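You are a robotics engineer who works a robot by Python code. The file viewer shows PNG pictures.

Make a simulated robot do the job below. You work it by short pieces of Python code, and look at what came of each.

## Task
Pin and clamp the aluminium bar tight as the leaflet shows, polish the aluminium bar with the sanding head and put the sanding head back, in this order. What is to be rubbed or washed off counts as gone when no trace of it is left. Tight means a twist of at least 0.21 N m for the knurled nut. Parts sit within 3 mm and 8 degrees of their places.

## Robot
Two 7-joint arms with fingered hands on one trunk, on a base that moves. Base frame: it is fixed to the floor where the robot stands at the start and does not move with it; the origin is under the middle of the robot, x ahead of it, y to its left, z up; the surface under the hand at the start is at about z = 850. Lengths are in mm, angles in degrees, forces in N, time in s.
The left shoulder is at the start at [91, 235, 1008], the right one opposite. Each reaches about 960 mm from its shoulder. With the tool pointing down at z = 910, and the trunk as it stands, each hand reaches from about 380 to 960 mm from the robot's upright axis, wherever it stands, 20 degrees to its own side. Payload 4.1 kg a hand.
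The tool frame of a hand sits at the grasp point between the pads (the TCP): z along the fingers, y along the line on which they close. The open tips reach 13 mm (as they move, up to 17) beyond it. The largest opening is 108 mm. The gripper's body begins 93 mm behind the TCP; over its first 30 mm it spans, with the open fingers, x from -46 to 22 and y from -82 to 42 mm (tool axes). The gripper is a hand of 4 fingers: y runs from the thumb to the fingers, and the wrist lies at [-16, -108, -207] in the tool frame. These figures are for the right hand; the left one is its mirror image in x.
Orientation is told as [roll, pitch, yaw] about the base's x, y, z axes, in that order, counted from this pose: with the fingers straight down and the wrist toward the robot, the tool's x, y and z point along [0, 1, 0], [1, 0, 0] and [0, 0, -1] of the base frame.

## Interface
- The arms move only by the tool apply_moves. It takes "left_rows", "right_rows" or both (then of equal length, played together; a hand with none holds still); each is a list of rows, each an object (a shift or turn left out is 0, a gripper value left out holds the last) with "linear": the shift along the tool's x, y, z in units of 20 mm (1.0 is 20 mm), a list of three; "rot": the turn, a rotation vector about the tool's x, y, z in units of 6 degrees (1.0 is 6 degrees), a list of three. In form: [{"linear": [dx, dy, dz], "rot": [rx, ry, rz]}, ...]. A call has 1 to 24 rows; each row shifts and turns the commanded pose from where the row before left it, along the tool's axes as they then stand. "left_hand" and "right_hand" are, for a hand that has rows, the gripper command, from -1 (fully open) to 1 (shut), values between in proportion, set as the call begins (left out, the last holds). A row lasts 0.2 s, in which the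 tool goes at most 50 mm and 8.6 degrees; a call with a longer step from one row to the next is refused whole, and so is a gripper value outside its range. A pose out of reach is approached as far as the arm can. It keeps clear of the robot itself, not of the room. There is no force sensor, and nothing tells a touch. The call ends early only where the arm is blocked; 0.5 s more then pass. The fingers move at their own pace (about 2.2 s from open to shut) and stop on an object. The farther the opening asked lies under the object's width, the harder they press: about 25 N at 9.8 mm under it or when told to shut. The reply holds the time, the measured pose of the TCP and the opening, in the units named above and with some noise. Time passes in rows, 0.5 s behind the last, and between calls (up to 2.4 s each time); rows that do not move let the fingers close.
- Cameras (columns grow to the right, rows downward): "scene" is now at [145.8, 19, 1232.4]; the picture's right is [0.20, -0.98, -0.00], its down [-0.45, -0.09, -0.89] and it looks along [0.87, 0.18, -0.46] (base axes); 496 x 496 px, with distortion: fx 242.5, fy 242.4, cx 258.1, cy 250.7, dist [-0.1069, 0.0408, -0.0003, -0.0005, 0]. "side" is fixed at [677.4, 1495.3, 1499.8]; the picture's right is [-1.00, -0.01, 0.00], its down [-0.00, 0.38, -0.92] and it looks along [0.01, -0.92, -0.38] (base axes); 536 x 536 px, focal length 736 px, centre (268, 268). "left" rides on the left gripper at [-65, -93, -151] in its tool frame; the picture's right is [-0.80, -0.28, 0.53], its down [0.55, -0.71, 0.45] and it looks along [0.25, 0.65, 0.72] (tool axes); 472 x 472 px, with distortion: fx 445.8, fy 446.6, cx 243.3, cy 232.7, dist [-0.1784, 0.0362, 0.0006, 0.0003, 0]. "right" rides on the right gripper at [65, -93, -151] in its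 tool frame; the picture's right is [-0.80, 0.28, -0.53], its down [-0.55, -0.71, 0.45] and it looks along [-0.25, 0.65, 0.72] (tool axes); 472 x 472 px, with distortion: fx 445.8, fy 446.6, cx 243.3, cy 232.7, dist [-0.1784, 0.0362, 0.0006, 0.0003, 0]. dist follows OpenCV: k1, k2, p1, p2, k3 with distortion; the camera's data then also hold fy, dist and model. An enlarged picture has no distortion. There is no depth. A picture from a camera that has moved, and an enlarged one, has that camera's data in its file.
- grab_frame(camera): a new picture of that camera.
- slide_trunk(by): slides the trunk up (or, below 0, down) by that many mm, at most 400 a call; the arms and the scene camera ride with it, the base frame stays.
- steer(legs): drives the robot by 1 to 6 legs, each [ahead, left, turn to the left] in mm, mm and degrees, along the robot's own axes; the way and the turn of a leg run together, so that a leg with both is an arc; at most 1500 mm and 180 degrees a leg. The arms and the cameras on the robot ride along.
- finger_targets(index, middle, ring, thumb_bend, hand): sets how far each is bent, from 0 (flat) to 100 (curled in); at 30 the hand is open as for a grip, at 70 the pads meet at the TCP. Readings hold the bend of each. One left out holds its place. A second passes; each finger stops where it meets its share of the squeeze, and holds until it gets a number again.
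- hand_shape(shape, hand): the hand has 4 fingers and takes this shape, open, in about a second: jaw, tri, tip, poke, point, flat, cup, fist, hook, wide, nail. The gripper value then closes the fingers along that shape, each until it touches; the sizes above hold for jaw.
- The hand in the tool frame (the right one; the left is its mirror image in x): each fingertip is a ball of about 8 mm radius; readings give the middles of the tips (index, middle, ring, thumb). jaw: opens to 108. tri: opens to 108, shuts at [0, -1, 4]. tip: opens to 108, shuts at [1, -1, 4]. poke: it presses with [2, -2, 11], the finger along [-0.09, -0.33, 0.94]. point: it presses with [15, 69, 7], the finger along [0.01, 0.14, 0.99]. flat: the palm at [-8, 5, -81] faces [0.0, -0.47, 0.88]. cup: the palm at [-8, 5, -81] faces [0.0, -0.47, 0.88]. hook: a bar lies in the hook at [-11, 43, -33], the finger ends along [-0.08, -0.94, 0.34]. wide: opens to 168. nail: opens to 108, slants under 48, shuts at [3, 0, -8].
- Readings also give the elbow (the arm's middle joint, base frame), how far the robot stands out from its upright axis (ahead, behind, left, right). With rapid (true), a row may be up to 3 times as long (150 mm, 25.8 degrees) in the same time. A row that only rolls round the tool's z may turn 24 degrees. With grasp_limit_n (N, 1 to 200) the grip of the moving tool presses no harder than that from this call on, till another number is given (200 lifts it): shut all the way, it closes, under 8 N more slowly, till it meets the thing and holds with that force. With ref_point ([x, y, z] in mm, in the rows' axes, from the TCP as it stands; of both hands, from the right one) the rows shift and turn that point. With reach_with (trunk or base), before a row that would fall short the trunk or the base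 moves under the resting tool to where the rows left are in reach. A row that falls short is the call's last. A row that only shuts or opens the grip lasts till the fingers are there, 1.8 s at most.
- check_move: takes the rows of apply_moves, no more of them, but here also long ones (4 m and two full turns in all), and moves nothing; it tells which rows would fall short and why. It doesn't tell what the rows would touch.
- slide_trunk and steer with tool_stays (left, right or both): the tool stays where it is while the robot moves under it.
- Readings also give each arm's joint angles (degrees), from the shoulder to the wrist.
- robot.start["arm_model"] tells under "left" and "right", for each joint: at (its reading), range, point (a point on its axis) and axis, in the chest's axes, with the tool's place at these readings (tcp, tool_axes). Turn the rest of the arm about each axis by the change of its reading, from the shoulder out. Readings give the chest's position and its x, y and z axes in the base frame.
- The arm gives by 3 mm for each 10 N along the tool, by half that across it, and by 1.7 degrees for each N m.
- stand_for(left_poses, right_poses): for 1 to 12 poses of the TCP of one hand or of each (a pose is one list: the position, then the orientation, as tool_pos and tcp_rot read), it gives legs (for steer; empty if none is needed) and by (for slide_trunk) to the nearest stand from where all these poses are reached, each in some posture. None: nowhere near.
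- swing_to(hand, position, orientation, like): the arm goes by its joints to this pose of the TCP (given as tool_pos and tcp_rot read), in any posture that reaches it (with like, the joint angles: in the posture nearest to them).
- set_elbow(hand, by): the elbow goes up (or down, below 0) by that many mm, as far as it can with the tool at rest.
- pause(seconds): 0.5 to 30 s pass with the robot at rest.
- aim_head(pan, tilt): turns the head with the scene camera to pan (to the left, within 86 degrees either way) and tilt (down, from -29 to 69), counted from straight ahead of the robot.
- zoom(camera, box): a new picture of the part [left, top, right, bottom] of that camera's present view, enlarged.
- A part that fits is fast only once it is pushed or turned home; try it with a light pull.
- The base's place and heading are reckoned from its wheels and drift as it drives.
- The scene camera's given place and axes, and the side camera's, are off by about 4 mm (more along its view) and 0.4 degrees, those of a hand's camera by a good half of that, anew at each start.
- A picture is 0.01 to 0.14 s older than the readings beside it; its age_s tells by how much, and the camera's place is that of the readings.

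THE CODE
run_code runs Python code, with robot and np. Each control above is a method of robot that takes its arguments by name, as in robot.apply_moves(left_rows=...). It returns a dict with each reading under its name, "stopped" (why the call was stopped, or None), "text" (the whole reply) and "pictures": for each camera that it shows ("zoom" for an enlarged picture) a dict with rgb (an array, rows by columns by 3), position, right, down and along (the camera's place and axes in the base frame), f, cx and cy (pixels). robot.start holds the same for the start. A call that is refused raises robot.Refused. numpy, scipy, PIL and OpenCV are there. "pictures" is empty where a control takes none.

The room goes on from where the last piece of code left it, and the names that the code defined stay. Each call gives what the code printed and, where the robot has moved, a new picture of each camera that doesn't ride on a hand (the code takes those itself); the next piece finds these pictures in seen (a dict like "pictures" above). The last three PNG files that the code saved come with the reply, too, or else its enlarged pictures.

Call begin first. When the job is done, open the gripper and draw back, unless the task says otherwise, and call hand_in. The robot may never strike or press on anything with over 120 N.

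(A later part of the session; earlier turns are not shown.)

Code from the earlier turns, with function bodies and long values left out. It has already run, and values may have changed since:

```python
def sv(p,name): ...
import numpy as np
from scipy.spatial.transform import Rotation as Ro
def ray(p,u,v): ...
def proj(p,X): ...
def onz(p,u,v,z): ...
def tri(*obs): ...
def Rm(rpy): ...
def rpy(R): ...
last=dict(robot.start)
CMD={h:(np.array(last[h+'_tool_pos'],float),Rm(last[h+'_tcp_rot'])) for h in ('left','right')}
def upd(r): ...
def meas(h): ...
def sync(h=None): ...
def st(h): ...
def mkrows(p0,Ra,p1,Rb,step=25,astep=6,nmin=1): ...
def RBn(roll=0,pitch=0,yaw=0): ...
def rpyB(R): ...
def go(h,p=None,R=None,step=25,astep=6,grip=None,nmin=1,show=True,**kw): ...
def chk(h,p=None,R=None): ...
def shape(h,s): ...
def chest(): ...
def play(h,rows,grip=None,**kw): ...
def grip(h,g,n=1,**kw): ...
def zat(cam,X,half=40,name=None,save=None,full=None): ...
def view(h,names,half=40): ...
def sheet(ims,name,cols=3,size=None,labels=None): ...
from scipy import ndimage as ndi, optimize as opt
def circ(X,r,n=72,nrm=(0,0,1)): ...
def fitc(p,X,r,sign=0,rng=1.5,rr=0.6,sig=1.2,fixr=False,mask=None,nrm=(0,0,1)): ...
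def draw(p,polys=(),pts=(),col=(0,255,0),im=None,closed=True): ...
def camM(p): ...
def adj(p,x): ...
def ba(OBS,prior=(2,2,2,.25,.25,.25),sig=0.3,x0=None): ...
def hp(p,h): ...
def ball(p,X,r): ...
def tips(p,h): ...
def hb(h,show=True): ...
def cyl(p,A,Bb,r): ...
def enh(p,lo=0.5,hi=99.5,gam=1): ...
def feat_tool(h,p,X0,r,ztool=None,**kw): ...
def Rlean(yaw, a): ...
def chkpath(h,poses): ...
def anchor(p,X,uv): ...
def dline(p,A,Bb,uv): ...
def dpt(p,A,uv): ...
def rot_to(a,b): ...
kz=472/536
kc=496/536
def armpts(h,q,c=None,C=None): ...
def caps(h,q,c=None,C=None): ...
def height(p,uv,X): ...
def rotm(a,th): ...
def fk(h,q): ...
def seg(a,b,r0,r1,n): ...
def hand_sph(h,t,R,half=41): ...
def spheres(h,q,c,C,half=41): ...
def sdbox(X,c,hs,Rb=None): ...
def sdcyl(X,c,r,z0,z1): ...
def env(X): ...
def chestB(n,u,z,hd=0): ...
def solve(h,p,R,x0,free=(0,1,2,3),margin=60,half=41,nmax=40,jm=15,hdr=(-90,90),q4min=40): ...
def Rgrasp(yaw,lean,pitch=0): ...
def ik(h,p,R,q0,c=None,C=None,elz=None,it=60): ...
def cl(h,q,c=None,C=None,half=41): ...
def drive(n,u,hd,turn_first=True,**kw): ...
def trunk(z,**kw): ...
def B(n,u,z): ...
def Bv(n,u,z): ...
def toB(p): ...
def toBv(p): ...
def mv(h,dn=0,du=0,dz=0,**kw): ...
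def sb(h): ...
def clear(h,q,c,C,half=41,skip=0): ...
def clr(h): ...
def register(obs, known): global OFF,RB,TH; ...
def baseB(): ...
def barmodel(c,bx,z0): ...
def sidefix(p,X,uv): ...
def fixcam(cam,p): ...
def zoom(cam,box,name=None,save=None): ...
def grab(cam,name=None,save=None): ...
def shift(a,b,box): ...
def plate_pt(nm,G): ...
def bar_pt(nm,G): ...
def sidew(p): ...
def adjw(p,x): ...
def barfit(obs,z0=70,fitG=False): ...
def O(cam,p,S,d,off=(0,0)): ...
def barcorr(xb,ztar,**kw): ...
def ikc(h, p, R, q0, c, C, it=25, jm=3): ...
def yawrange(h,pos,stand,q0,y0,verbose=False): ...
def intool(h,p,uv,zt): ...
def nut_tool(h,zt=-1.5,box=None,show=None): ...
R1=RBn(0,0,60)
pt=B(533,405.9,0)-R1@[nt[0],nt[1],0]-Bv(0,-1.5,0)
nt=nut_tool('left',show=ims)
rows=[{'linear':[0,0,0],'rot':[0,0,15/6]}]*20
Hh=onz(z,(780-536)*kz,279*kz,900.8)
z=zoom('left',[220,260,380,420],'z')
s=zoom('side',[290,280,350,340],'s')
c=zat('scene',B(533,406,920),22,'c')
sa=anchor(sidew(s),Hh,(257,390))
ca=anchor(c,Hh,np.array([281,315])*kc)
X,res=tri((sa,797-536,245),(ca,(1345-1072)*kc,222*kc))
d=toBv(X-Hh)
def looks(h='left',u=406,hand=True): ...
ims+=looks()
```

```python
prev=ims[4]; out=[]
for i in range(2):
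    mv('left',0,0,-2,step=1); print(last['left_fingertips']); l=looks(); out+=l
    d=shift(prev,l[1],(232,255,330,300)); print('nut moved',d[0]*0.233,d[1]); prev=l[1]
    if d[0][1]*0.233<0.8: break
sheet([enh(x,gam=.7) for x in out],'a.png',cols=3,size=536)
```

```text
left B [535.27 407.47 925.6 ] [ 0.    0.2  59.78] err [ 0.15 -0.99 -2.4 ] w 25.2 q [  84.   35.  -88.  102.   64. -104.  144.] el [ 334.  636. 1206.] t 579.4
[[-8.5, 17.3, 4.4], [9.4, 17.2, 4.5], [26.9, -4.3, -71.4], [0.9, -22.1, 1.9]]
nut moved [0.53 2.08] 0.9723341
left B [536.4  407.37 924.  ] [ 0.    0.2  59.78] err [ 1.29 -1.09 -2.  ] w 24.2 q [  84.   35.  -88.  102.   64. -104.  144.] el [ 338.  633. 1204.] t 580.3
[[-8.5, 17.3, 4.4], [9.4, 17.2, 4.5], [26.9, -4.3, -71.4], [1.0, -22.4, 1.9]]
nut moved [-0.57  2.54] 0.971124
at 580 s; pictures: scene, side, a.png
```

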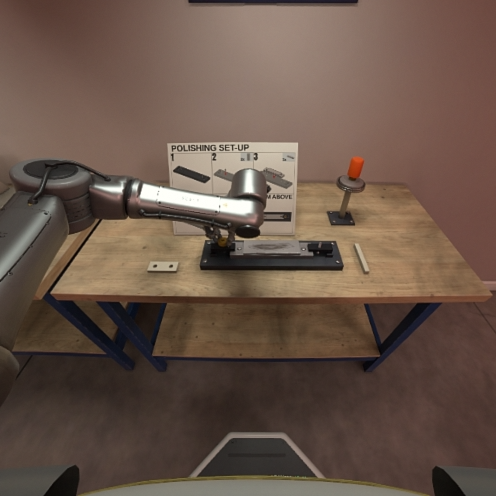

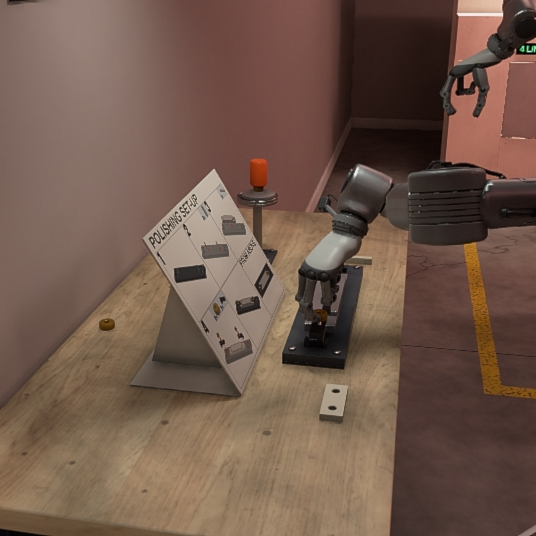

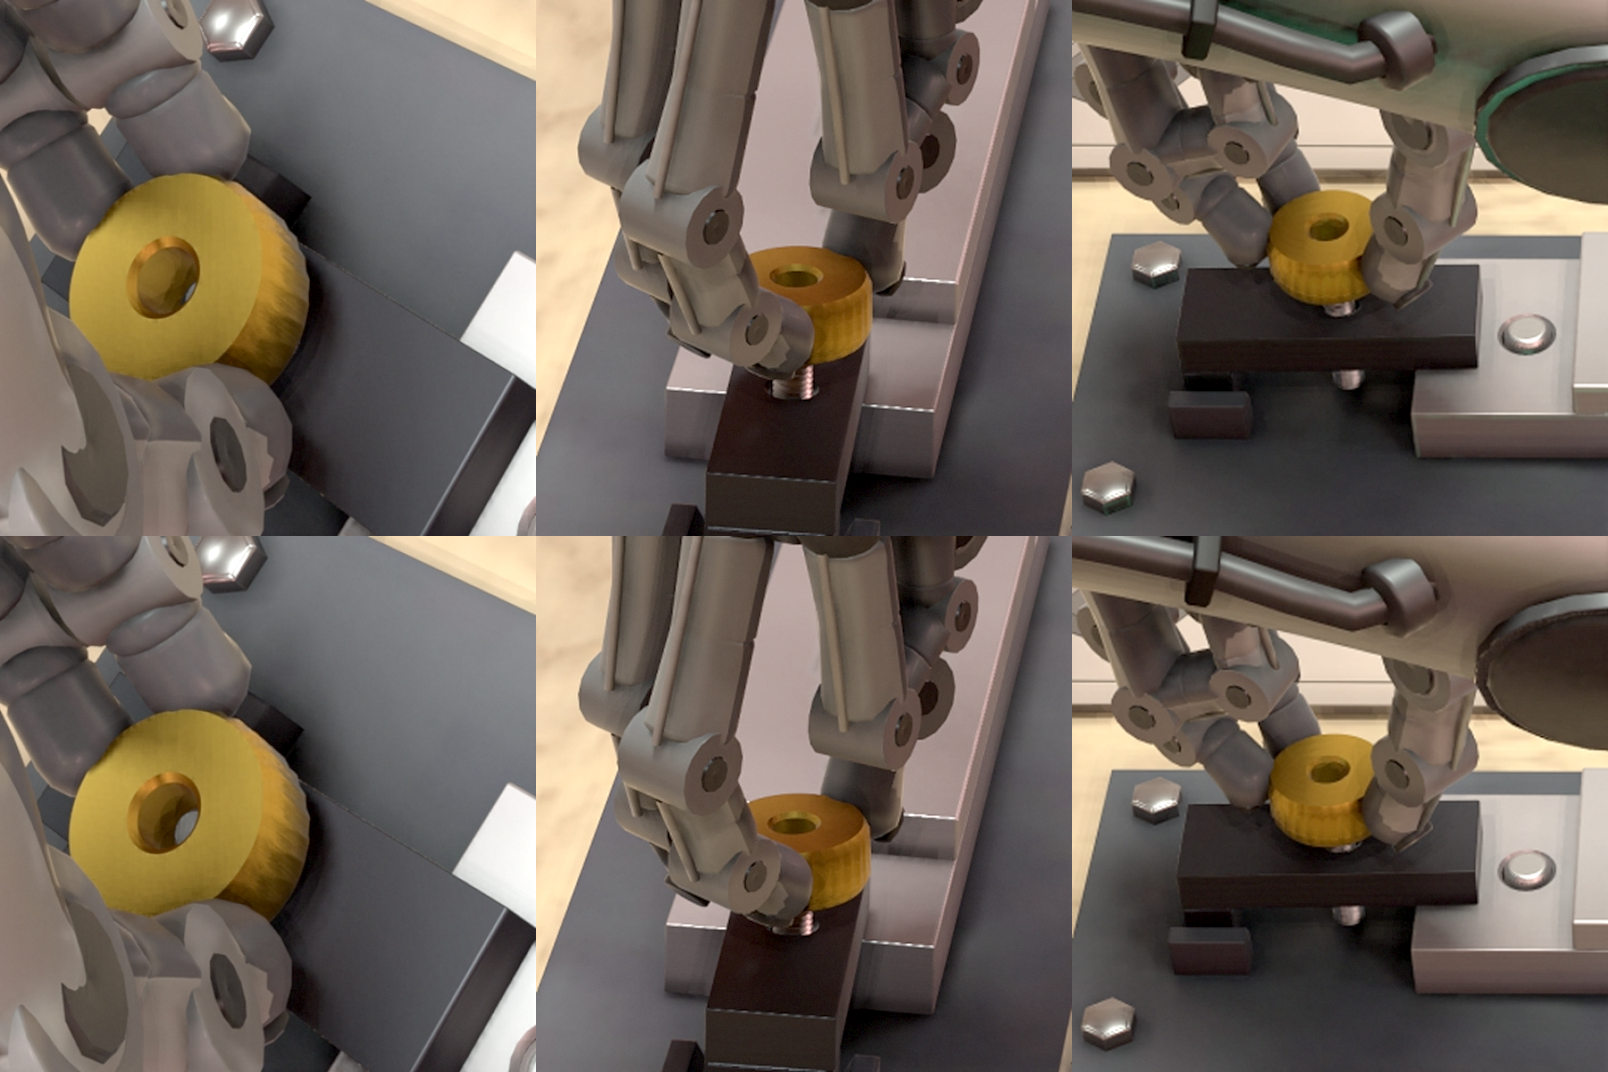

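```python
out=[]; tot=0
for i in range(4):
    mv('left',0,0,-2,step=1); print(last['left_fingertips']); l=looks(); out+=l
    y0=int(275+(tot)/0.233); d=shift(prev,l[1],(232,y0,330,y0+45)); print('nut moved',d[0]*0.233,d[1]); prev=l[1]; tot+=d[0][1]*0.233
    if d[0][1]*0.233<0.9: break
print(tot)
sheet([enh(x,gam=.7) for x in out[-6:]],'a.png',cols=3,size=536)
```

```text
left B [536.36 407.06 920.8 ] [ 0.    0.2  59.78] err [ 1.24 -1.4  -3.2 ] w 24.1 q [  83.   35.  -89.  102.   64. -104.  144.] el [ 335.  634. 1204.] t 581.2
[[-8.5, 17.3, 4.4], [9.4, 17.2, 4.5], [26.9, -4.3, -71.4], [1.4, -21.5, 1.8]]
nut moved [-0.22  1.88] 0.98237056
left B [535.32 407.17 919.9 ] [ 0.    0.2  59.78] err [ 0.21 -1.28 -2.1 ] w 24.1 q [  83.   35.  -89.  102.   64. -104.  144.] el [ 339.  632. 1201.] t 582.1
[[-8.5, 17.3, 4.4], [9.4, 17.2, 4.5], [26.9, -4.3, -71.4], [1.1, -23.0, 3.3]]
nut moved [-0.32  2.26] 0.9620554
left B [534.92 405.99 919.  ] [-0.    0.1  59.78] err [-0.19 -2.47 -1.  ] w 25.2 q [  83.   35.  -89.  102.   64. -104.  144.] el [ 335.  635. 1200.] t 583.0
[[-8.5, 17.3, 4.4], [9.4, 17.2, 4.5], [26.9, -4.3, -71.4], [1.1, -23.4, 2.9]]
nut moved [0.72 1.21] 0.7539995
left B [535.02 406.   918.5 ] [-0.    0.1  59.78] err [-0.09 -2.45  0.5 ] w 25.5 q [  83.   35.  -89.  102.   64. -103.  144.] el [ 338.  634. 1204.] t 583.9
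[[-8.5, 17.3, 4.4], [9.4, 17.2, 4.5], [26.9, -4.3, -71.4], [1.1, -23.4, 2.9]]
nut moved [-0.02  0.01] 0.9858125
5.3523187290802605
at 584 s; pictures: scene, side, a.png
```

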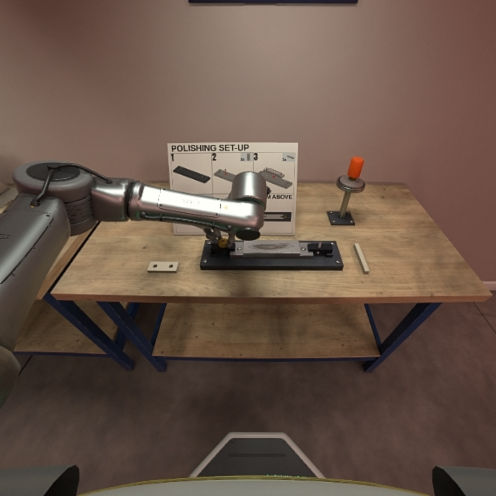

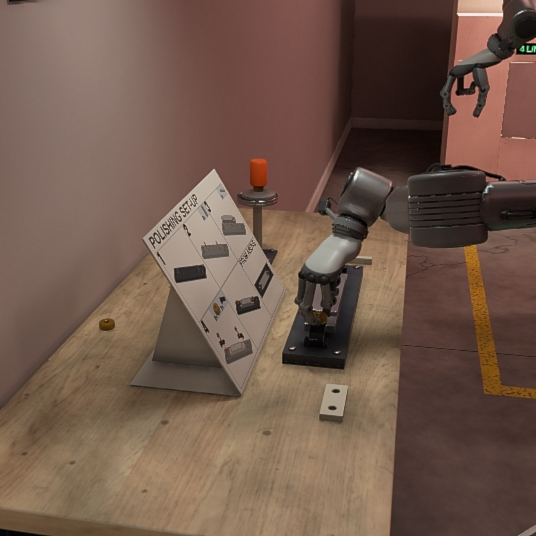

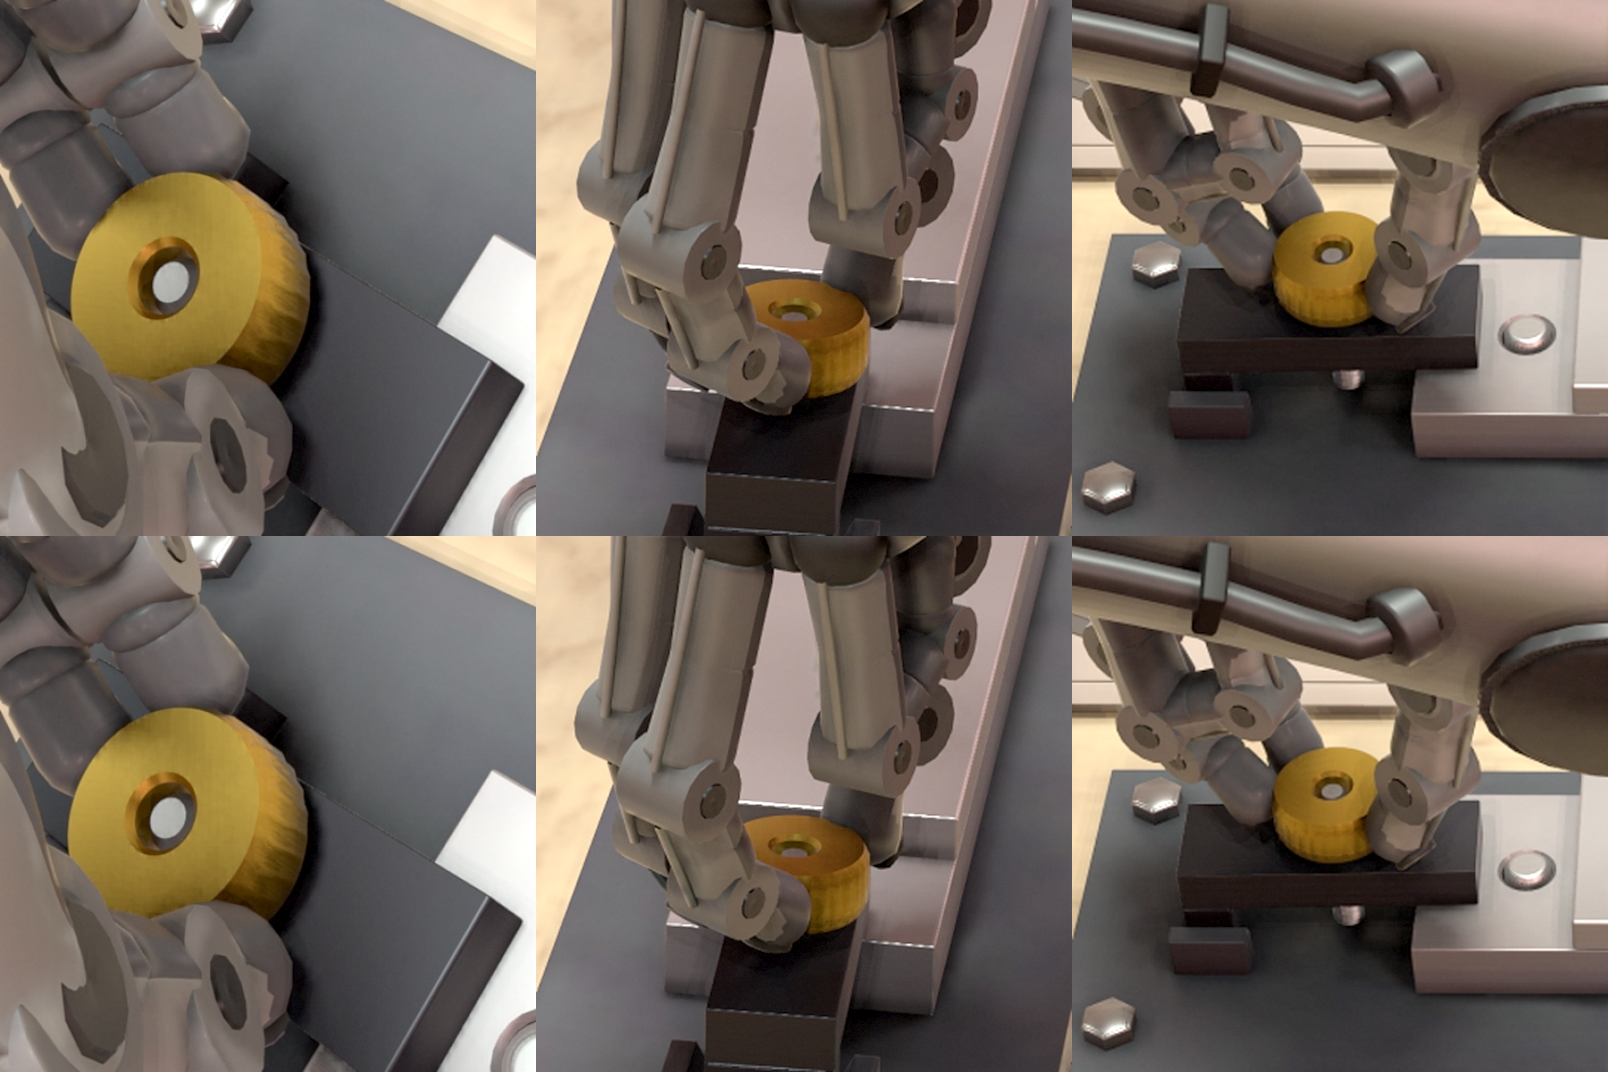

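```python
def spin(h,deg,ct,dz=0,step=8,**kw):
    # turn about the vertical through the tool point ct; deg>0 is clockwise seen from above
    n=int(np.ceil(abs(deg)/step)); p0,Ra=CMD[h]; c=p0+Ra@np.array([ct[0],ct[1],0]); rows=[]; pp,RR=p0,Ra
    for i in range(1,n+1):
        Q=Ro.from_euler('z',-deg*i/n,degrees=True).as_matrix(); p=c+Q@(p0-c)+[0,0,dz*i/n]; R=Q@Ra
        rows+=mkrows(pp,RR,p,R,1e9,1e9,1); pp,RR=p,R
    return play(h,rows,**kw)
def yawerr(h): return np.degrees(Ro.from_matrix(meas(h)[1]@CMD[h][1].T).as_rotvec())
def rep(h):
    d=cl(h,last[h+'_joint angles'],half=25)
    print('yaw %.0f'%rpyB(CMD[h][1])[2],'pos',toB(meas(h)[0]),'err',toBv(meas(h)[0]-CMD[h][0]),'rot',yawerr(h),'w',last[h+'_gripper_width'],'tips',[last[h+'_fingertips'][i] for i in (0,1,3)],'q',np.round(last[h+'_joint angles']).astype(int),'clr',min(v[0] for v in d.values()))
    return min(v[0] for v in d.values())
mv('left',0,0,0.8,step=1,show=False)
out=[]
for i in range(6):
    r=spin('left',35,nt,dz=-0.12); m=rep('left'); l=looks(); out+=l[:2]
    if r.get('bad') or m<30: break
sheet([enh(x,gam=.7) for x in out[0::2]+out[1::2]],'a.png',cols=6,size=270)
```

```text
yaw 25 pos [536.82 406.73 917.3 ] err [ 0.77 -1.29 -1.38] rot [-0.1  -0.03 -0.12] w 24.0 tips [[-9.8, 17.0, 4.1], [9.2, 15.9, 2.6], [0.8, -22.2, 2.6]] q [ 83  44 -95 112  48 -84 119] clr 83
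yaw -10 pos [537.91 405.2  917.2 ] err [ 1.34 -1.92 -1.36] rot [ 0.1   0.28 -0.12] w 24.7 tips [[-9.0, 16.0, 4.3], [9.2, 15.9, 2.6], [0.8, -22.2, 2.6]] q [ 83  52 -98 114  41 -58  90] clr 81
yaw -45 pos [537.23 403.86 917.5 ] err [ 0.76 -2.23 -0.94] rot [-0.03  0.22 -0.22] w 23.7 tips [[-9.0, 16.0, 4.3], [9.2, 15.9, 2.6], [0.8, -22.2, 2.6]] q [  90   56 -106  110   58  -28   50] clr 74
yaw -80 pos [537.14 403.84 917.  ] err [ 1.32 -1.46 -1.32] rot [-0.1  -0.2  -0.02] w 25.6 tips [[-9.9, 17.0, 4.1], [9.2, 15.9, 2.6], [1.2, -22.1, 2.1]] q [ 87  52 -94  96 117 -36 -34] clr 79
yaw -115 pos [534.29 402.72 916.1 ] err [-0.53 -2.31 -2.1 ] rot [-0.03 -0.22 -0.12] w 25.3 tips [[-9.9, 17.0, 4.1], [9.6, 15.6, 3.7], [1.2, -22.1, 2.1]] q [ 82  43 -80  77 128 -68 -76] clr 95
yaw -150 pos [533.76 402.83 916.2 ] err [-0.08 -2.55 -1.88] rot [-0.55  0.33  0.08] w 24.5 tips [[-8.8, 17.9, 4.4], [9.6, 15.6, 3.7], [1.2, -22.1, 2.1]] q [  82   31  -76   60  126  -95 -107] clr 80
at 594 s; pictures: scene, side, a.png
```

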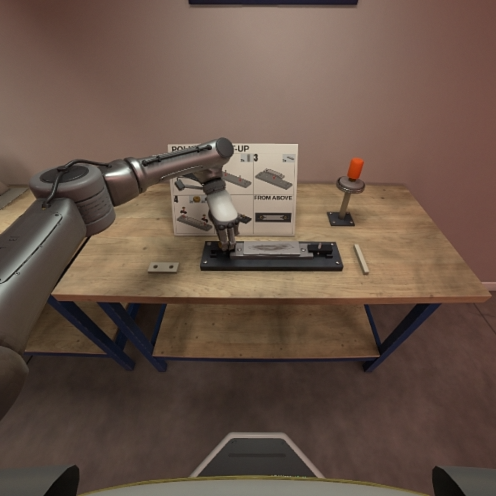

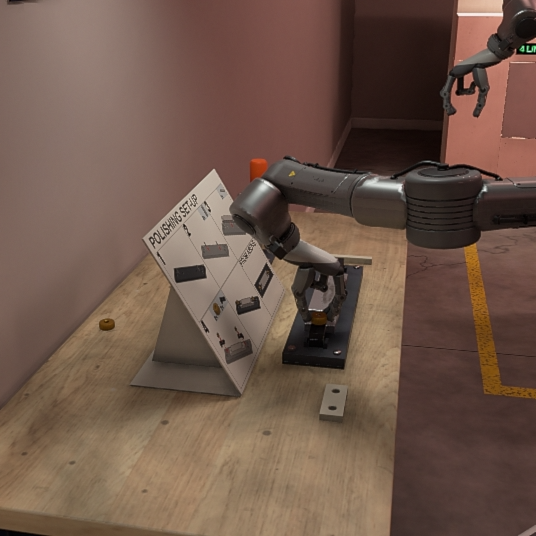

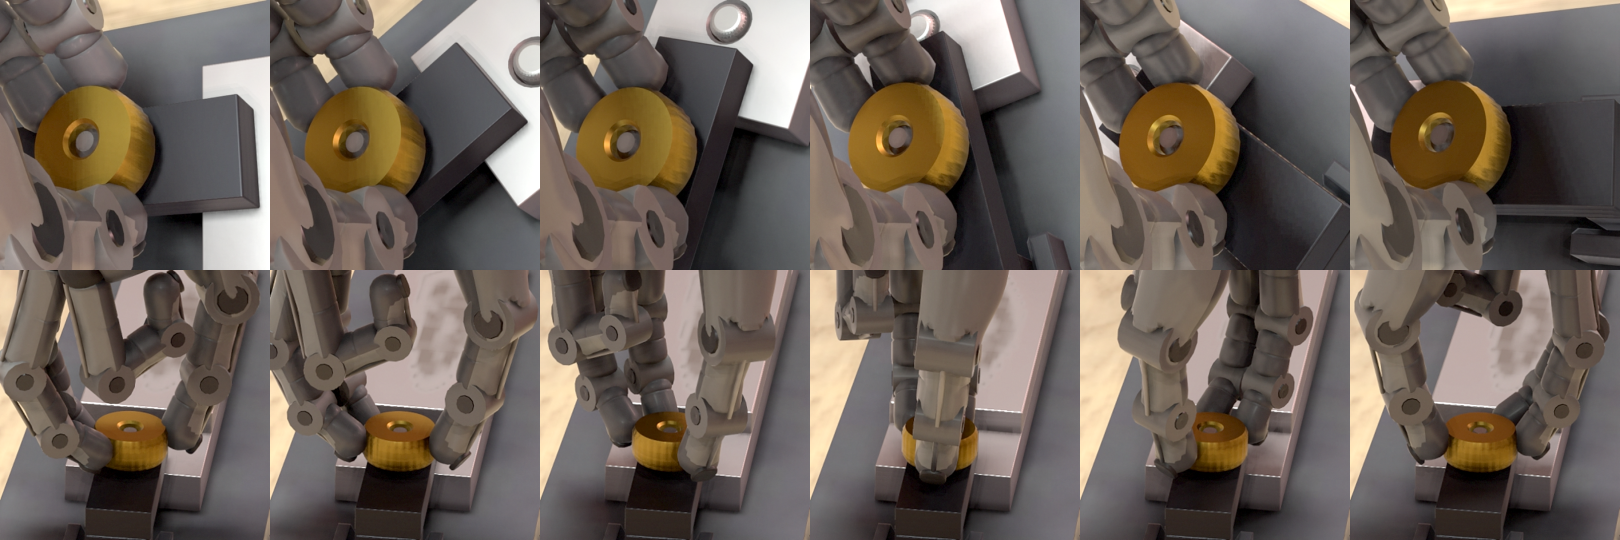

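```python
def nutbox(p):
    a=np.asarray(p['rgb']).astype(float); m=((a[...,0]-a[...,2])/(a.sum(2)+30)>0.27)&(a[...,0]>35)
    lab,n=ndi.label(ndi.binary_opening(m,iterations=2)); 
    if n==0: return None
    k=np.argmax(ndi.sum(m,lab,range(1,n+1)))+1; mm=lab==k; ys,xs=np.nonzero(mm); xc=int((xs.min()+xs.max())/2)
    cols=mm[:,xc-20:xc+20]; top=np.mean([np.nonzero(c_)[0].min() for c_ in cols.T if c_.any()]); bot=np.mean([np.nonzero(c_)[0].max() for c_ in cols.T if c_.any()])
    return np.array([xs.min(),xs.max(),top,bot])
SB=[299,300,339,340]
h0=zoom('side',SB); print(nutbox(h0))
grip('left',0.3); grip('left',0.3,2)
h1=zoom('side',SB); print(nutbox(h1))
mv('left',0,0,0.8,step=1,show=False)
r=spin('left',-210,nt,step=8.5); rep('left')
h2=zoom('side',SB); print(nutbox(h2))
sheet([enh(x,gam=.7) for x in (h0,h1,h2)],'a.png',cols=3,size=536)
```

```text
[159.   373.   156.38 310.52]
grip 0.3 w 37.9 [[-8.7, 26.4, 4.6], [9.0, 25.9, 4.8], [26.5, -6.7, -60.4], [2.3, -26.7, 3.2]] [56.0, 56.0, 96.0, 55.0]
grip 0.3 w 37.8 [[-10.2, 26.3, 4.5], [9.0, 25.9, 4.8], [27.3, -7.2, -60.7], [2.3, -26.7, 3.2]] [56.0, 56.0, 95.0, 55.0]
[156.   377.   156.43 309.6 ]
yaw 60 pos [535.54 406.5  916.5 ] err [ 0.43 -1.95 -2.38] rot [-0.22  0.05 -0.22] w 37.9 tips [[-10.2, 26.3, 4.5], [9.0, 25.9, 4.8], [2.3, -26.7, 3.2]] q [  86   35  -92  102   66 -101  146] clr 90
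[164.   378.   156.4  304.05]
at 602 s; pictures: scene, side, a.png
```

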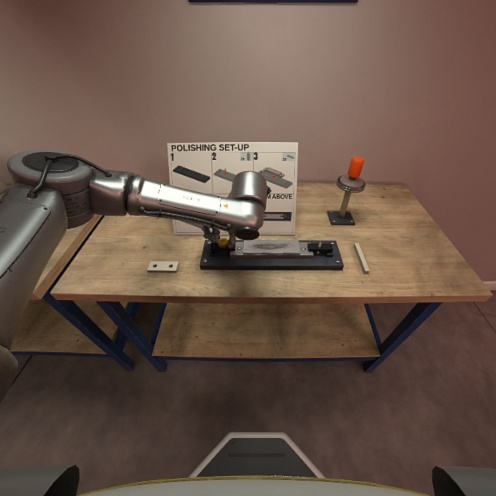

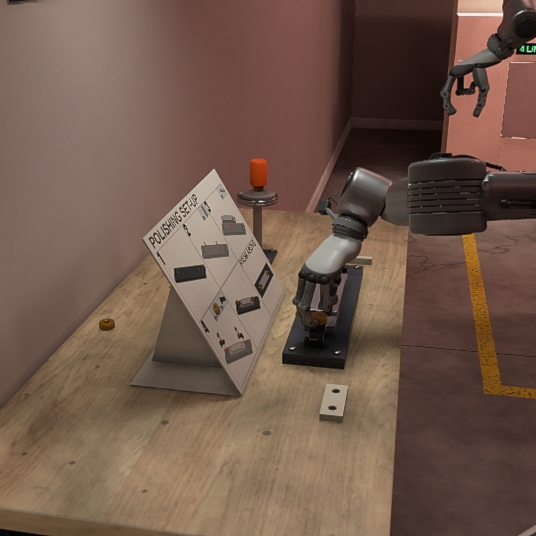

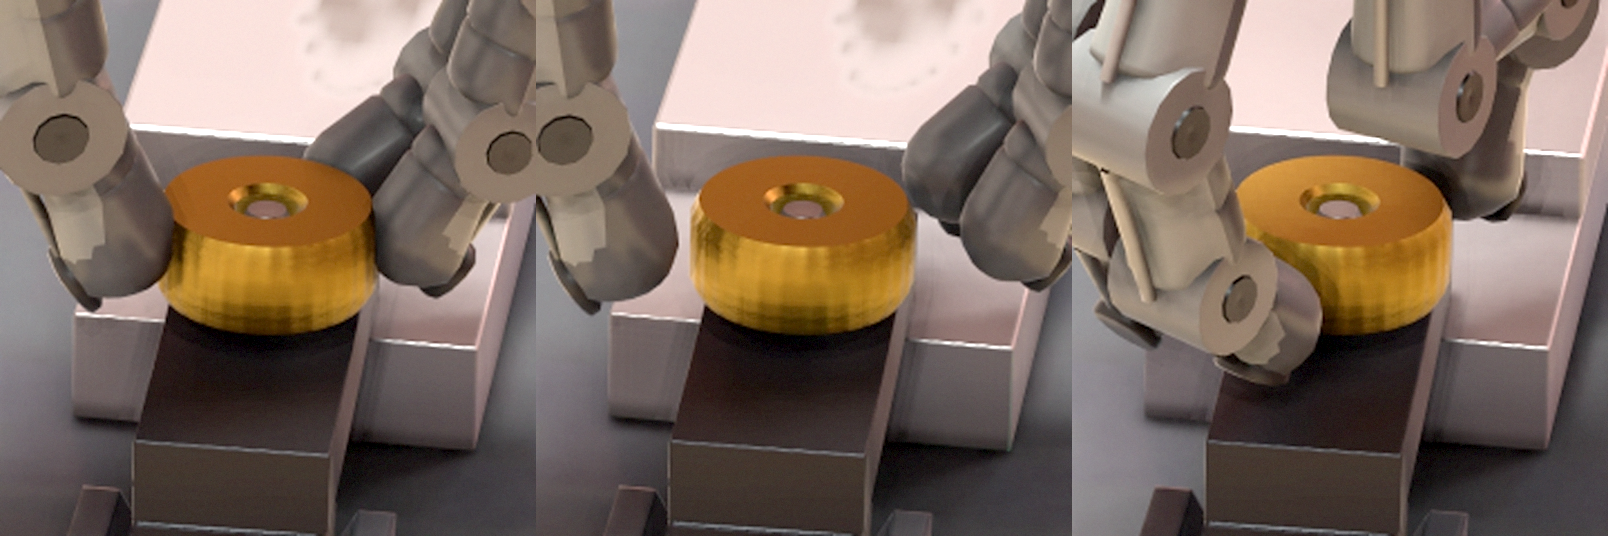

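```python
import inspect
SB=[299,300,339,340]
ims=[]
def nh():
    z=zoom('side',SB); ims.append(z); b=nutbox(z); return b
print(nh()); rep('left')
grip('left',1,grasp_limit_n=10); grip('left',1,n=2); rep('left'); print(nh())
for k in range(3):
    r=spin('left',70,nt,dz=-0.25); rep('left'); print(nh())
    if r.get('bad'): break
sheet(ims,'a.png',cols=3,size=330)
```

```text
[164.   378.   156.38 303.88]
yaw 60 pos [535.54 406.5  916.5 ] err [ 0.43 -1.95 -2.38] rot [-0.22  0.05 -0.22] w 37.9 tips [[-10.2, 26.3, 4.5], [9.0, 25.9, 4.8], [2.3, -26.7, 3.2]] q [  86   35  -92  102   66 -101  146] clr 90
grip 1 w 20.6 [[-9.4, 17.6, 4.4], [7.8, 18.2, 3.8], [27.6, -6.5, -64.9], [0.1, -22.0, 2.4]] [63.0, 63.0, 98.0, 61.0]
grip 1 w 20.3 [[-10.2, 15.8, 5.5], [7.8, 18.2, 3.8], [27.4, -4.8, -71.1], [0.1, -22.0, 2.4]] [63.0, 63.0, 100.0, 61.0]
yaw 60 pos [535.69 406.23 916.4 ] err [ 0.58 -2.23 -2.48] rot [-0.22  0.05 -0.22] w 20.3 tips [[-10.2, 15.8, 5.5], [7.8, 18.2, 3.8], [0.1, -22.0, 2.4]] q [  86   35  -92  102   66 -101  146] clr 89
[192.   378.   157.45 280.27]
yaw -10 pos [534.35 404.66 917.4 ] err [-2.22 -2.46 -1.23] rot [ 0.12 -0.26 -0.22] w 19.2 tips [[-10.2, 15.8, 5.5], [8.5, 16.7, 4.3], [1.5, -21.4, 4.2]] q [  85   52 -100  115   41  -57   92] clr 81
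[161.   367.   157.75 312.27]
yaw -80 pos [534.95 404.67 916.2 ] err [-0.86 -0.63 -2.18] rot [-0.2  -0.3  -0.22] w 19.1 tips [[-10.2, 15.8, 5.5], [9.8, 16.5, 4.0], [0.7, -22.4, 2.7]] q [ 88  53 -95  97 117 -36 -34] clr 80
[325.   377.   234.3  314.12]
yaw -150 pos [535.23 404.82 916.2 ] err [ 1.39 -0.56 -1.93] rot [ 0.06  0.13 -0.02] w 20.1 tips [[-10.2, 17.3, 5.1], [9.8, 16.5, 4.0], [1.3, -21.3, 3.3]] q [  83   31  -78   60  126  -94 -107] clr 80
[161.   372.   161.12 313.43]
at 611 s; pictures: scene, side, a.png
```

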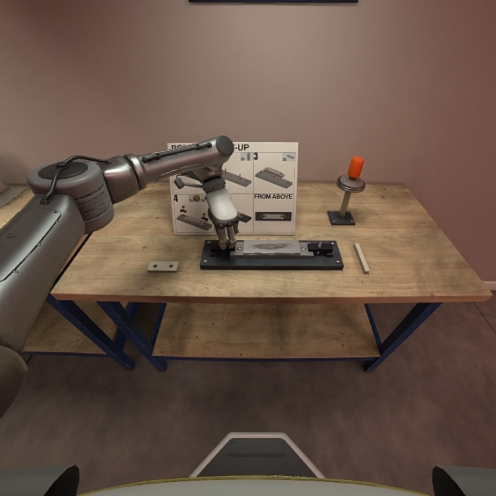

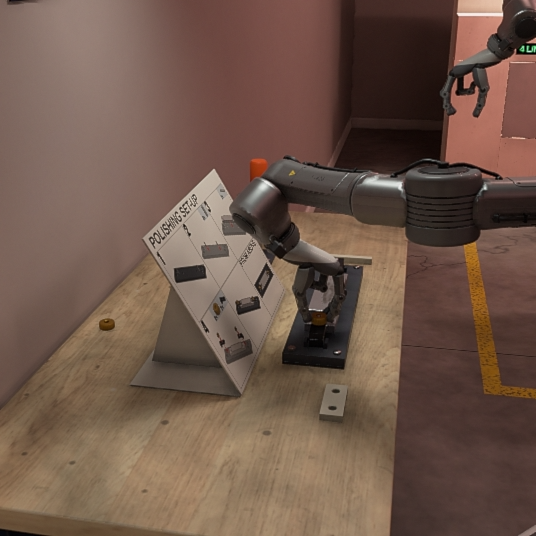

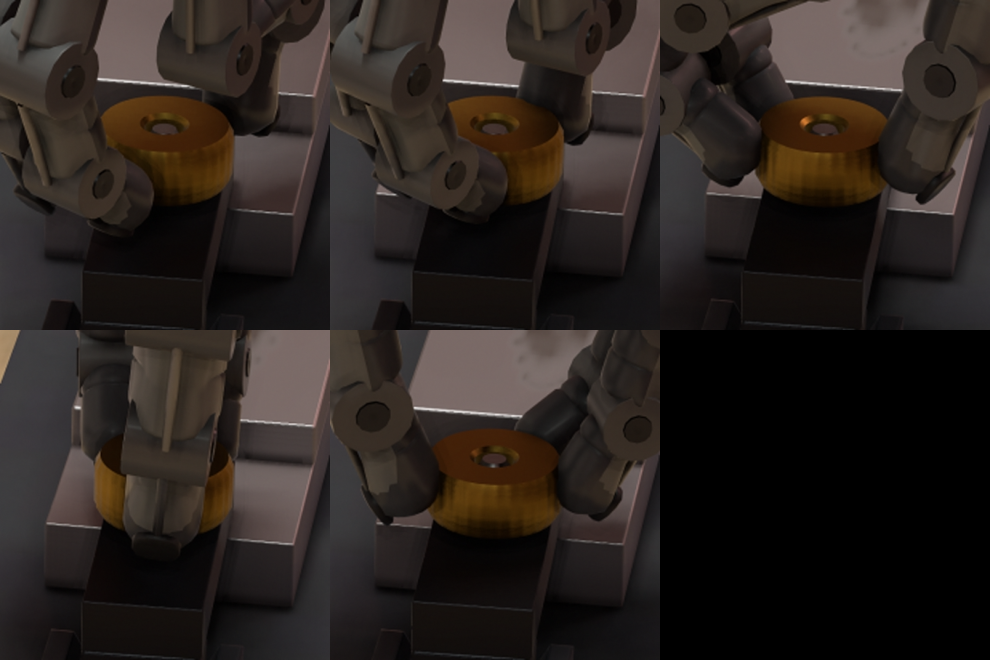

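```python
def stroke(h='left',deg=210,lim=10,dz=-0.7,parts=3,op=0.3,back=True,rz=None):
    if back:
        grip(h,op); r=spin(h,-deg,nt,dz=(-dz if rz is None else rz),step=12 if False else 8); rep(h); print('open',nh())
        if r.get('bad'): return False
    grip(h,1,grasp_limit_n=lim); grip(h,1,n=2); rep(h)
    for k in range(parts):
        r=spin(h,deg/parts,nt,dz=dz/parts); rep(h)
        if r.get('bad'): return False
    print('end',nh()); return True
ims=[]
stroke(rz=0.3)
stroke(rz=0.5)
sheet(ims,'a.png',cols=2,size=400)
```

```text
grip 0.3 w 37.1 [[-9.4, 27.8, 5.1], [8.9, 27.0, 5.5], [27.6, -7.5, -60.3], [2.0, -28.5, 2.6]] [55.0, 56.0, 95.0, 56.0]
yaw 60 pos [536.64 406.6  916.4 ] err [ 1.53 -1.86 -2.03] rot [-0.35 -0.1   0.08] w 37.6 tips [[-9.4, 27.8, 5.1], [8.9, 27.0, 5.5], [1.6, -27.0, 2.7]] q [  87   35  -93  102   67 -100  146] clr 90
open [165.   378.   161.22 309.48]
grip 1 w 23.8 [[-9.7, 16.4, 3.7], [9.9, 18.2, 4.1], [26.9, -8.4, -61.6], [0.5, -21.9, 3.2]] [63.0, 62.0, 96.0, 59.0]
grip 1 w 22.5 [[-9.5, 17.0, 4.4], [9.9, 18.2, 4.1], [27.1, -6.0, -69.8], [0.5, -21.9, 3.2]] [63.0, 62.0, 100.0, 60.0]
yaw 60 pos [536.82 406.73 916.4 ] err [ 1.71 -1.72 -2.03] rot [-0.22  0.05 -0.12] w 22.5 tips [[-9.5, 17.0, 4.4], [9.9, 18.2, 4.1], [0.5, -21.9, 3.2]] q [  87   35  -93  102   67 -100  146] clr 90
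yaw -10 pos [536.3  405.12 916.7 ] err [-0.27 -2.01 -1.5 ] rot [ 0.08 -0.35 -0.22] w 21.6 tips [[-9.5, 16.1, 3.2], [9.6, 16.8, 3.3], [1.1, -22.9, 2.4]] q [  85   52 -100  114   41  -56   92] clr 82
yaw -80 pos [535.36 405.25 917.5 ] err [-0.45 -0.05 -0.46] rot [-0.   -0.1  -0.12] w 22.3 tips [[-9.5, 16.9, 4.5], [9.2, 16.9, 4.2], [1.2, -21.7, 2.4]] q [ 89  52 -96  96 118 -36 -35] clr 79
yaw -150 pos [535.64 403.68 917.7 ] err [ 1.8  -1.71 -0.03] rot [-0.19 -0.07 -0.02] w 21.8 tips [[-9.8, 17.7, 5.3], [9.2, 16.9, 4.2], [1.0, -21.3, 3.2]] q [  84   32  -78   60  127  -94 -106] clr 82
end [159.  373.  165.8 316.2]
grip 0.3 w 38.5 [[-9.1, 26.8, 4.0], [9.0, 26.1, 5.1], [27.0, -7.5, -59.9], [1.8, -27.3, 3.4]] [56.0, 56.0, 95.0, 56.0]
yaw 60 pos [535.67 406.32 916.9 ] err [ 0.56 -2.13 -1.33] rot [-0.23  0.19 -0.02] w 38.5 tips [[-9.1, 26.8, 4.0], [9.0, 26.1, 5.1], [1.8, -27.3, 3.4]] q [  86   35  -92  102   66 -101  146] clr 89
open [167.   377.   165.75 313.12]
grip 1 w 27.1 [[-8.7, 17.8, 4.1], [10.0, 19.0, 4.3], [27.0, -7.5, -59.9], [0.9, -22.7, 2.7]] [62.0, 62.0, 95.0, 59.0]
grip 1 w 24.4 [[-8.5, 16.8, 4.0], [10.5, 18.1, 4.2], [26.6, -5.4, -69.3], [1.0, -22.6, 2.6]] [63.0, 62.0, 100.0, 59.0]
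yaw 60 pos [536.02 406.08 917.1 ] err [ 0.91 -2.37 -1.13] rot [-0.14 -0.01  0.08] w 24.4 tips [[-8.5, 16.8, 4.0], [10.5, 18.1, 4.2], [1.0, -22.6, 2.6]] q [  86   35  -92  102   66 -101  146] clr 89
yaw -10 pos [535.6  404.48 918.8 ] err [-0.97 -2.64  0.8 ] rot [ 0.03  0.09 -0.42] w 22.3 tips [[-9.5, 16.2, 3.6], [8.5, 15.7, 2.2], [1.0, -22.6, 2.6]] q [  86   52 -101  114   42  -56   92] clr 81
yaw -80 pos [535.64 404.79 919.3 ] err [-0.17 -0.51  1.54] rot [-0.2  -0.3  -0.02] w 22.5 tips [[-9.9, 17.0, 3.5], [8.3, 16.3, 3.9], [1.8, -21.1, 3.1]] q [ 88  52 -95  96 118 -36 -35] clr 80
yaw -150 pos [535.69 403.38 919.9 ] err [ 1.85 -2.    2.37] rot [-0.35  0.09 -0.12] w 22.2 tips [[-9.9, 17.0, 3.5], [8.6, 14.8, 2.8], [1.6, -20.3, 1.6]] q [  84   32  -78   59  128  -94 -107] clr 82
end [156.   376.   170.4  321.07]
at 645 s; pictures: scene, side, a.png
```

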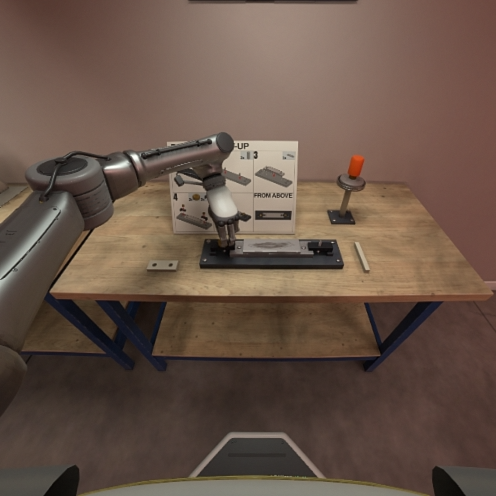

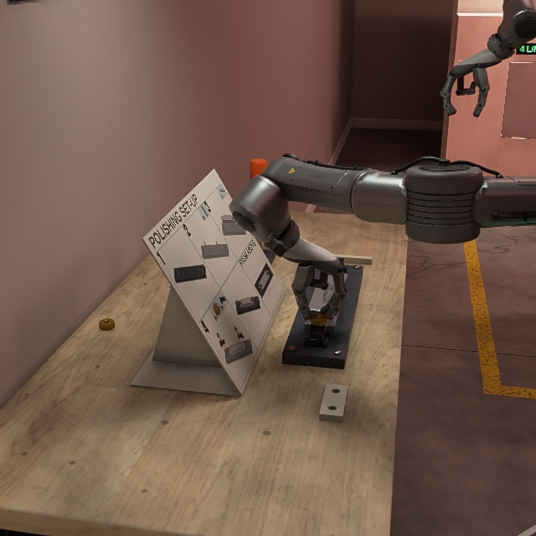

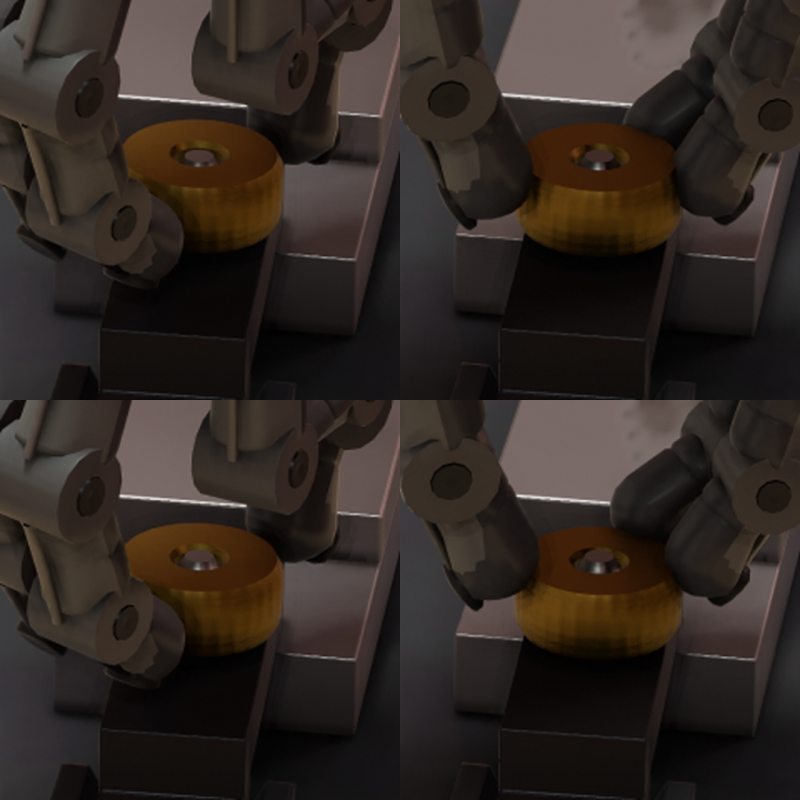

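```python
ims=[]
grip('left',0.3); rep('left')
r=spin('left',-140,nt,dz=0); rep('left'); print(nh())
mv('left',dz=-2); rep('left'); print(nh())
ims.append(zat('scene',B(533,406,908),14))
ims.append(zoom('left',[190,230,330,370]))
print(toB(CMD['left'][0]))
sheet(ims,'a.png',cols=2,size=450)
```

```text
grip 0.3 w 40.0 [[-8.6, 27.4, 4.4], [8.9, 26.5, 4.3], [26.3, -8.2, -60.4], [1.8, -28.1, 3.5]] [56.0, 56.0, 95.0, 55.0]
yaw -150 pos [536.4  403.41 917.2 ] err [ 2.56 -1.98 -0.33] rot [-0.07  0.19 -0.12] w 40.0 tips [[-8.6, 27.4, 4.4], [8.9, 26.5, 4.3], [1.8, -28.1, 3.5]] q [  84   31  -78   59  128  -94 -107] clr 81
yaw -10 pos [537.16 404.86 917.7 ] err [ 0.59 -2.26  0.17] rot [-0.41  0.04  0.28] w 39.9 tips [[-9.4, 26.2, 4.2], [8.9, 26.5, 4.3], [1.8, -28.1, 3.5]] q [  85   52 -100  114   41  -56   92] clr 80
[155.   373.   170.12 320.68]
left B [538.75 405.05 915.2 ] [ -0.1   -0.1  -10.02] err [ 2.18 -2.08 -0.33] w 39.9 q [  84.   52. -100.  114.   40.  -56.   92.] el [ 297.  735. 1236.] t 651.1
yaw -10 pos [538.75 405.05 915.2 ] err [ 2.18 -2.08 -0.33] rot [-0.13 -0.06 -0.02] w 39.9 tips [[-9.4, 26.2, 4.2], [8.9, 26.5, 4.3], [1.8, -28.1, 3.5]] q [  84   52 -100  114   40  -56   92] clr 79
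[155.   375.   170.15 320.73]
[536.57 407.13 915.53]
at 651 s; pictures: scene, side, a.png
```

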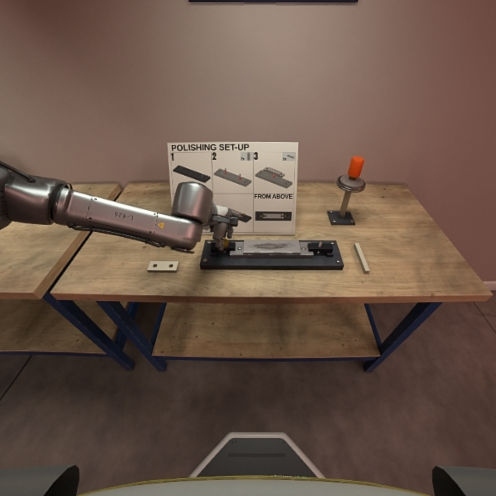

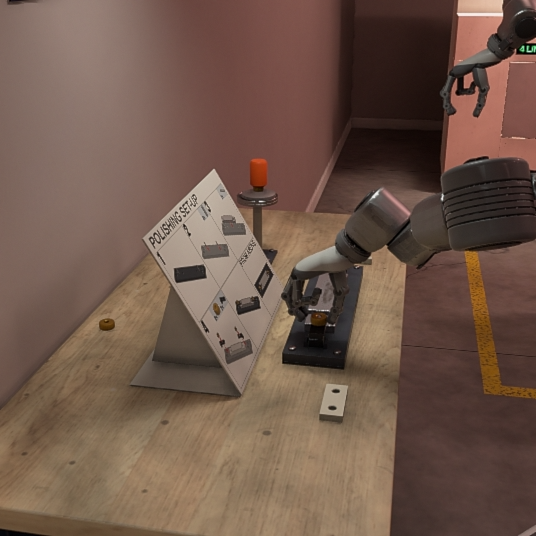

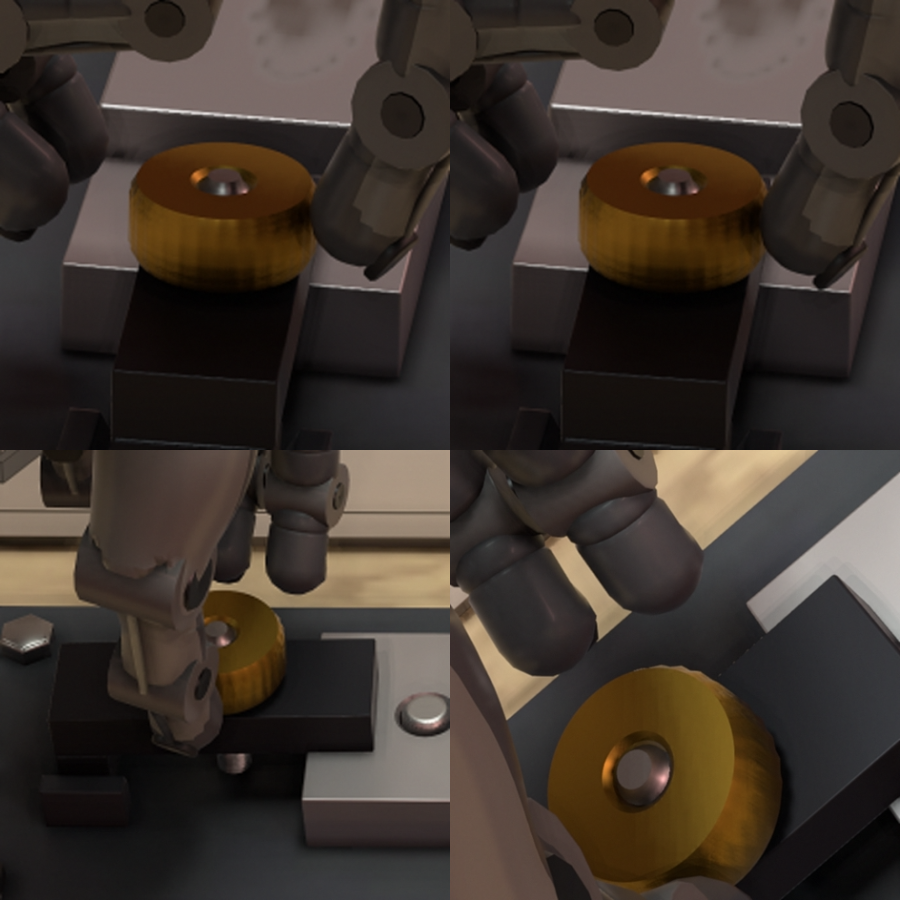

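```python
sh=[]
for i in range(2): print(nut_tool('left',zt=-1.0,show=sh))
def avgerr(h,n=6):
    E=[];Y=[]
    for i in range(n):
        upd(robot.pause(seconds=0.5)); E.append(toBv(meas(h)[0]-CMD[h][0])); Y.append(yawerr(h))
    print('avg err',np.mean(E,0),'rot',np.mean(Y,0),'sd',np.std(Y,0)); return np.mean(E,0),np.mean(Y,0)
avgerr('left')
print(last['text'])
sheet(sh,'a.png',cols=2,size=450)
```

```text
[ 0.68 -3.98 -1.02]
[ 0.68 -3.98 -1.02]
avg err [ 2.24 -1.86 -0.13] rot [-0.26 -0.12 -0.12] sd [0. 0. 0.]
time_s: 654.2
left_tool_pos: [603.4, 296.5, 915.4]
left_tcp_rot: [-0.2, -0.2, -20.3]
left_gripper_width: 39.9
left_shape: tri
left_bend: [56.0, 56.0, 95.0, 55.0]
left_fingertips: [[-9.4, 26.2, 4.2], [8.9, 26.5, 4.3], [27.4, -6.6, -59.9], [1.8, -28.1, 3.5]]
left_joint angles: [84.5, 52.0, -100.3, 113.9, 40.4, -56.2, 92.1]
left_elbow: [421.5, 660.1, 1239.0]
right_tool_pos: [235.4, -256.7, 1179.2]
right_tcp_rot: [0.2, -0.1, -34.8]
right_gripper_width: 42.5
right_shape: tri
right_bend: [54.0, 54.0, 95.0, 54.0]
right_fingertips: [[9.1, 28.5, 4.8], [-8.5, 28.5, 3.8], [-27.5, -6.7, -60.0], [-2.2, -30.0, 3.1]]
right_joint angles: [124.9, 127.6, -99.2, 119.2, -94.4, 83.3, -141.2]
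right_elbow: [-173.0, -275.7, 1279.9]
trunk travel left (down, up): [-702.0, 238.0]
robot x, y, heading: [-64.2, 317.9, -10.4]
stands out: [734.0, 289.0, 507.0, 674.0]
chest position: [-66.0, 313.5, 1198.4]
chest axes: [[0.984, -0.1783, -0.0031], [0.1783, 0.984, 0.0013], [0.0028, -0.0018, 1.0]]
head pan, tilt: [0.0, 45.1]
at 654 s; pictures: scene, side, a.png
```

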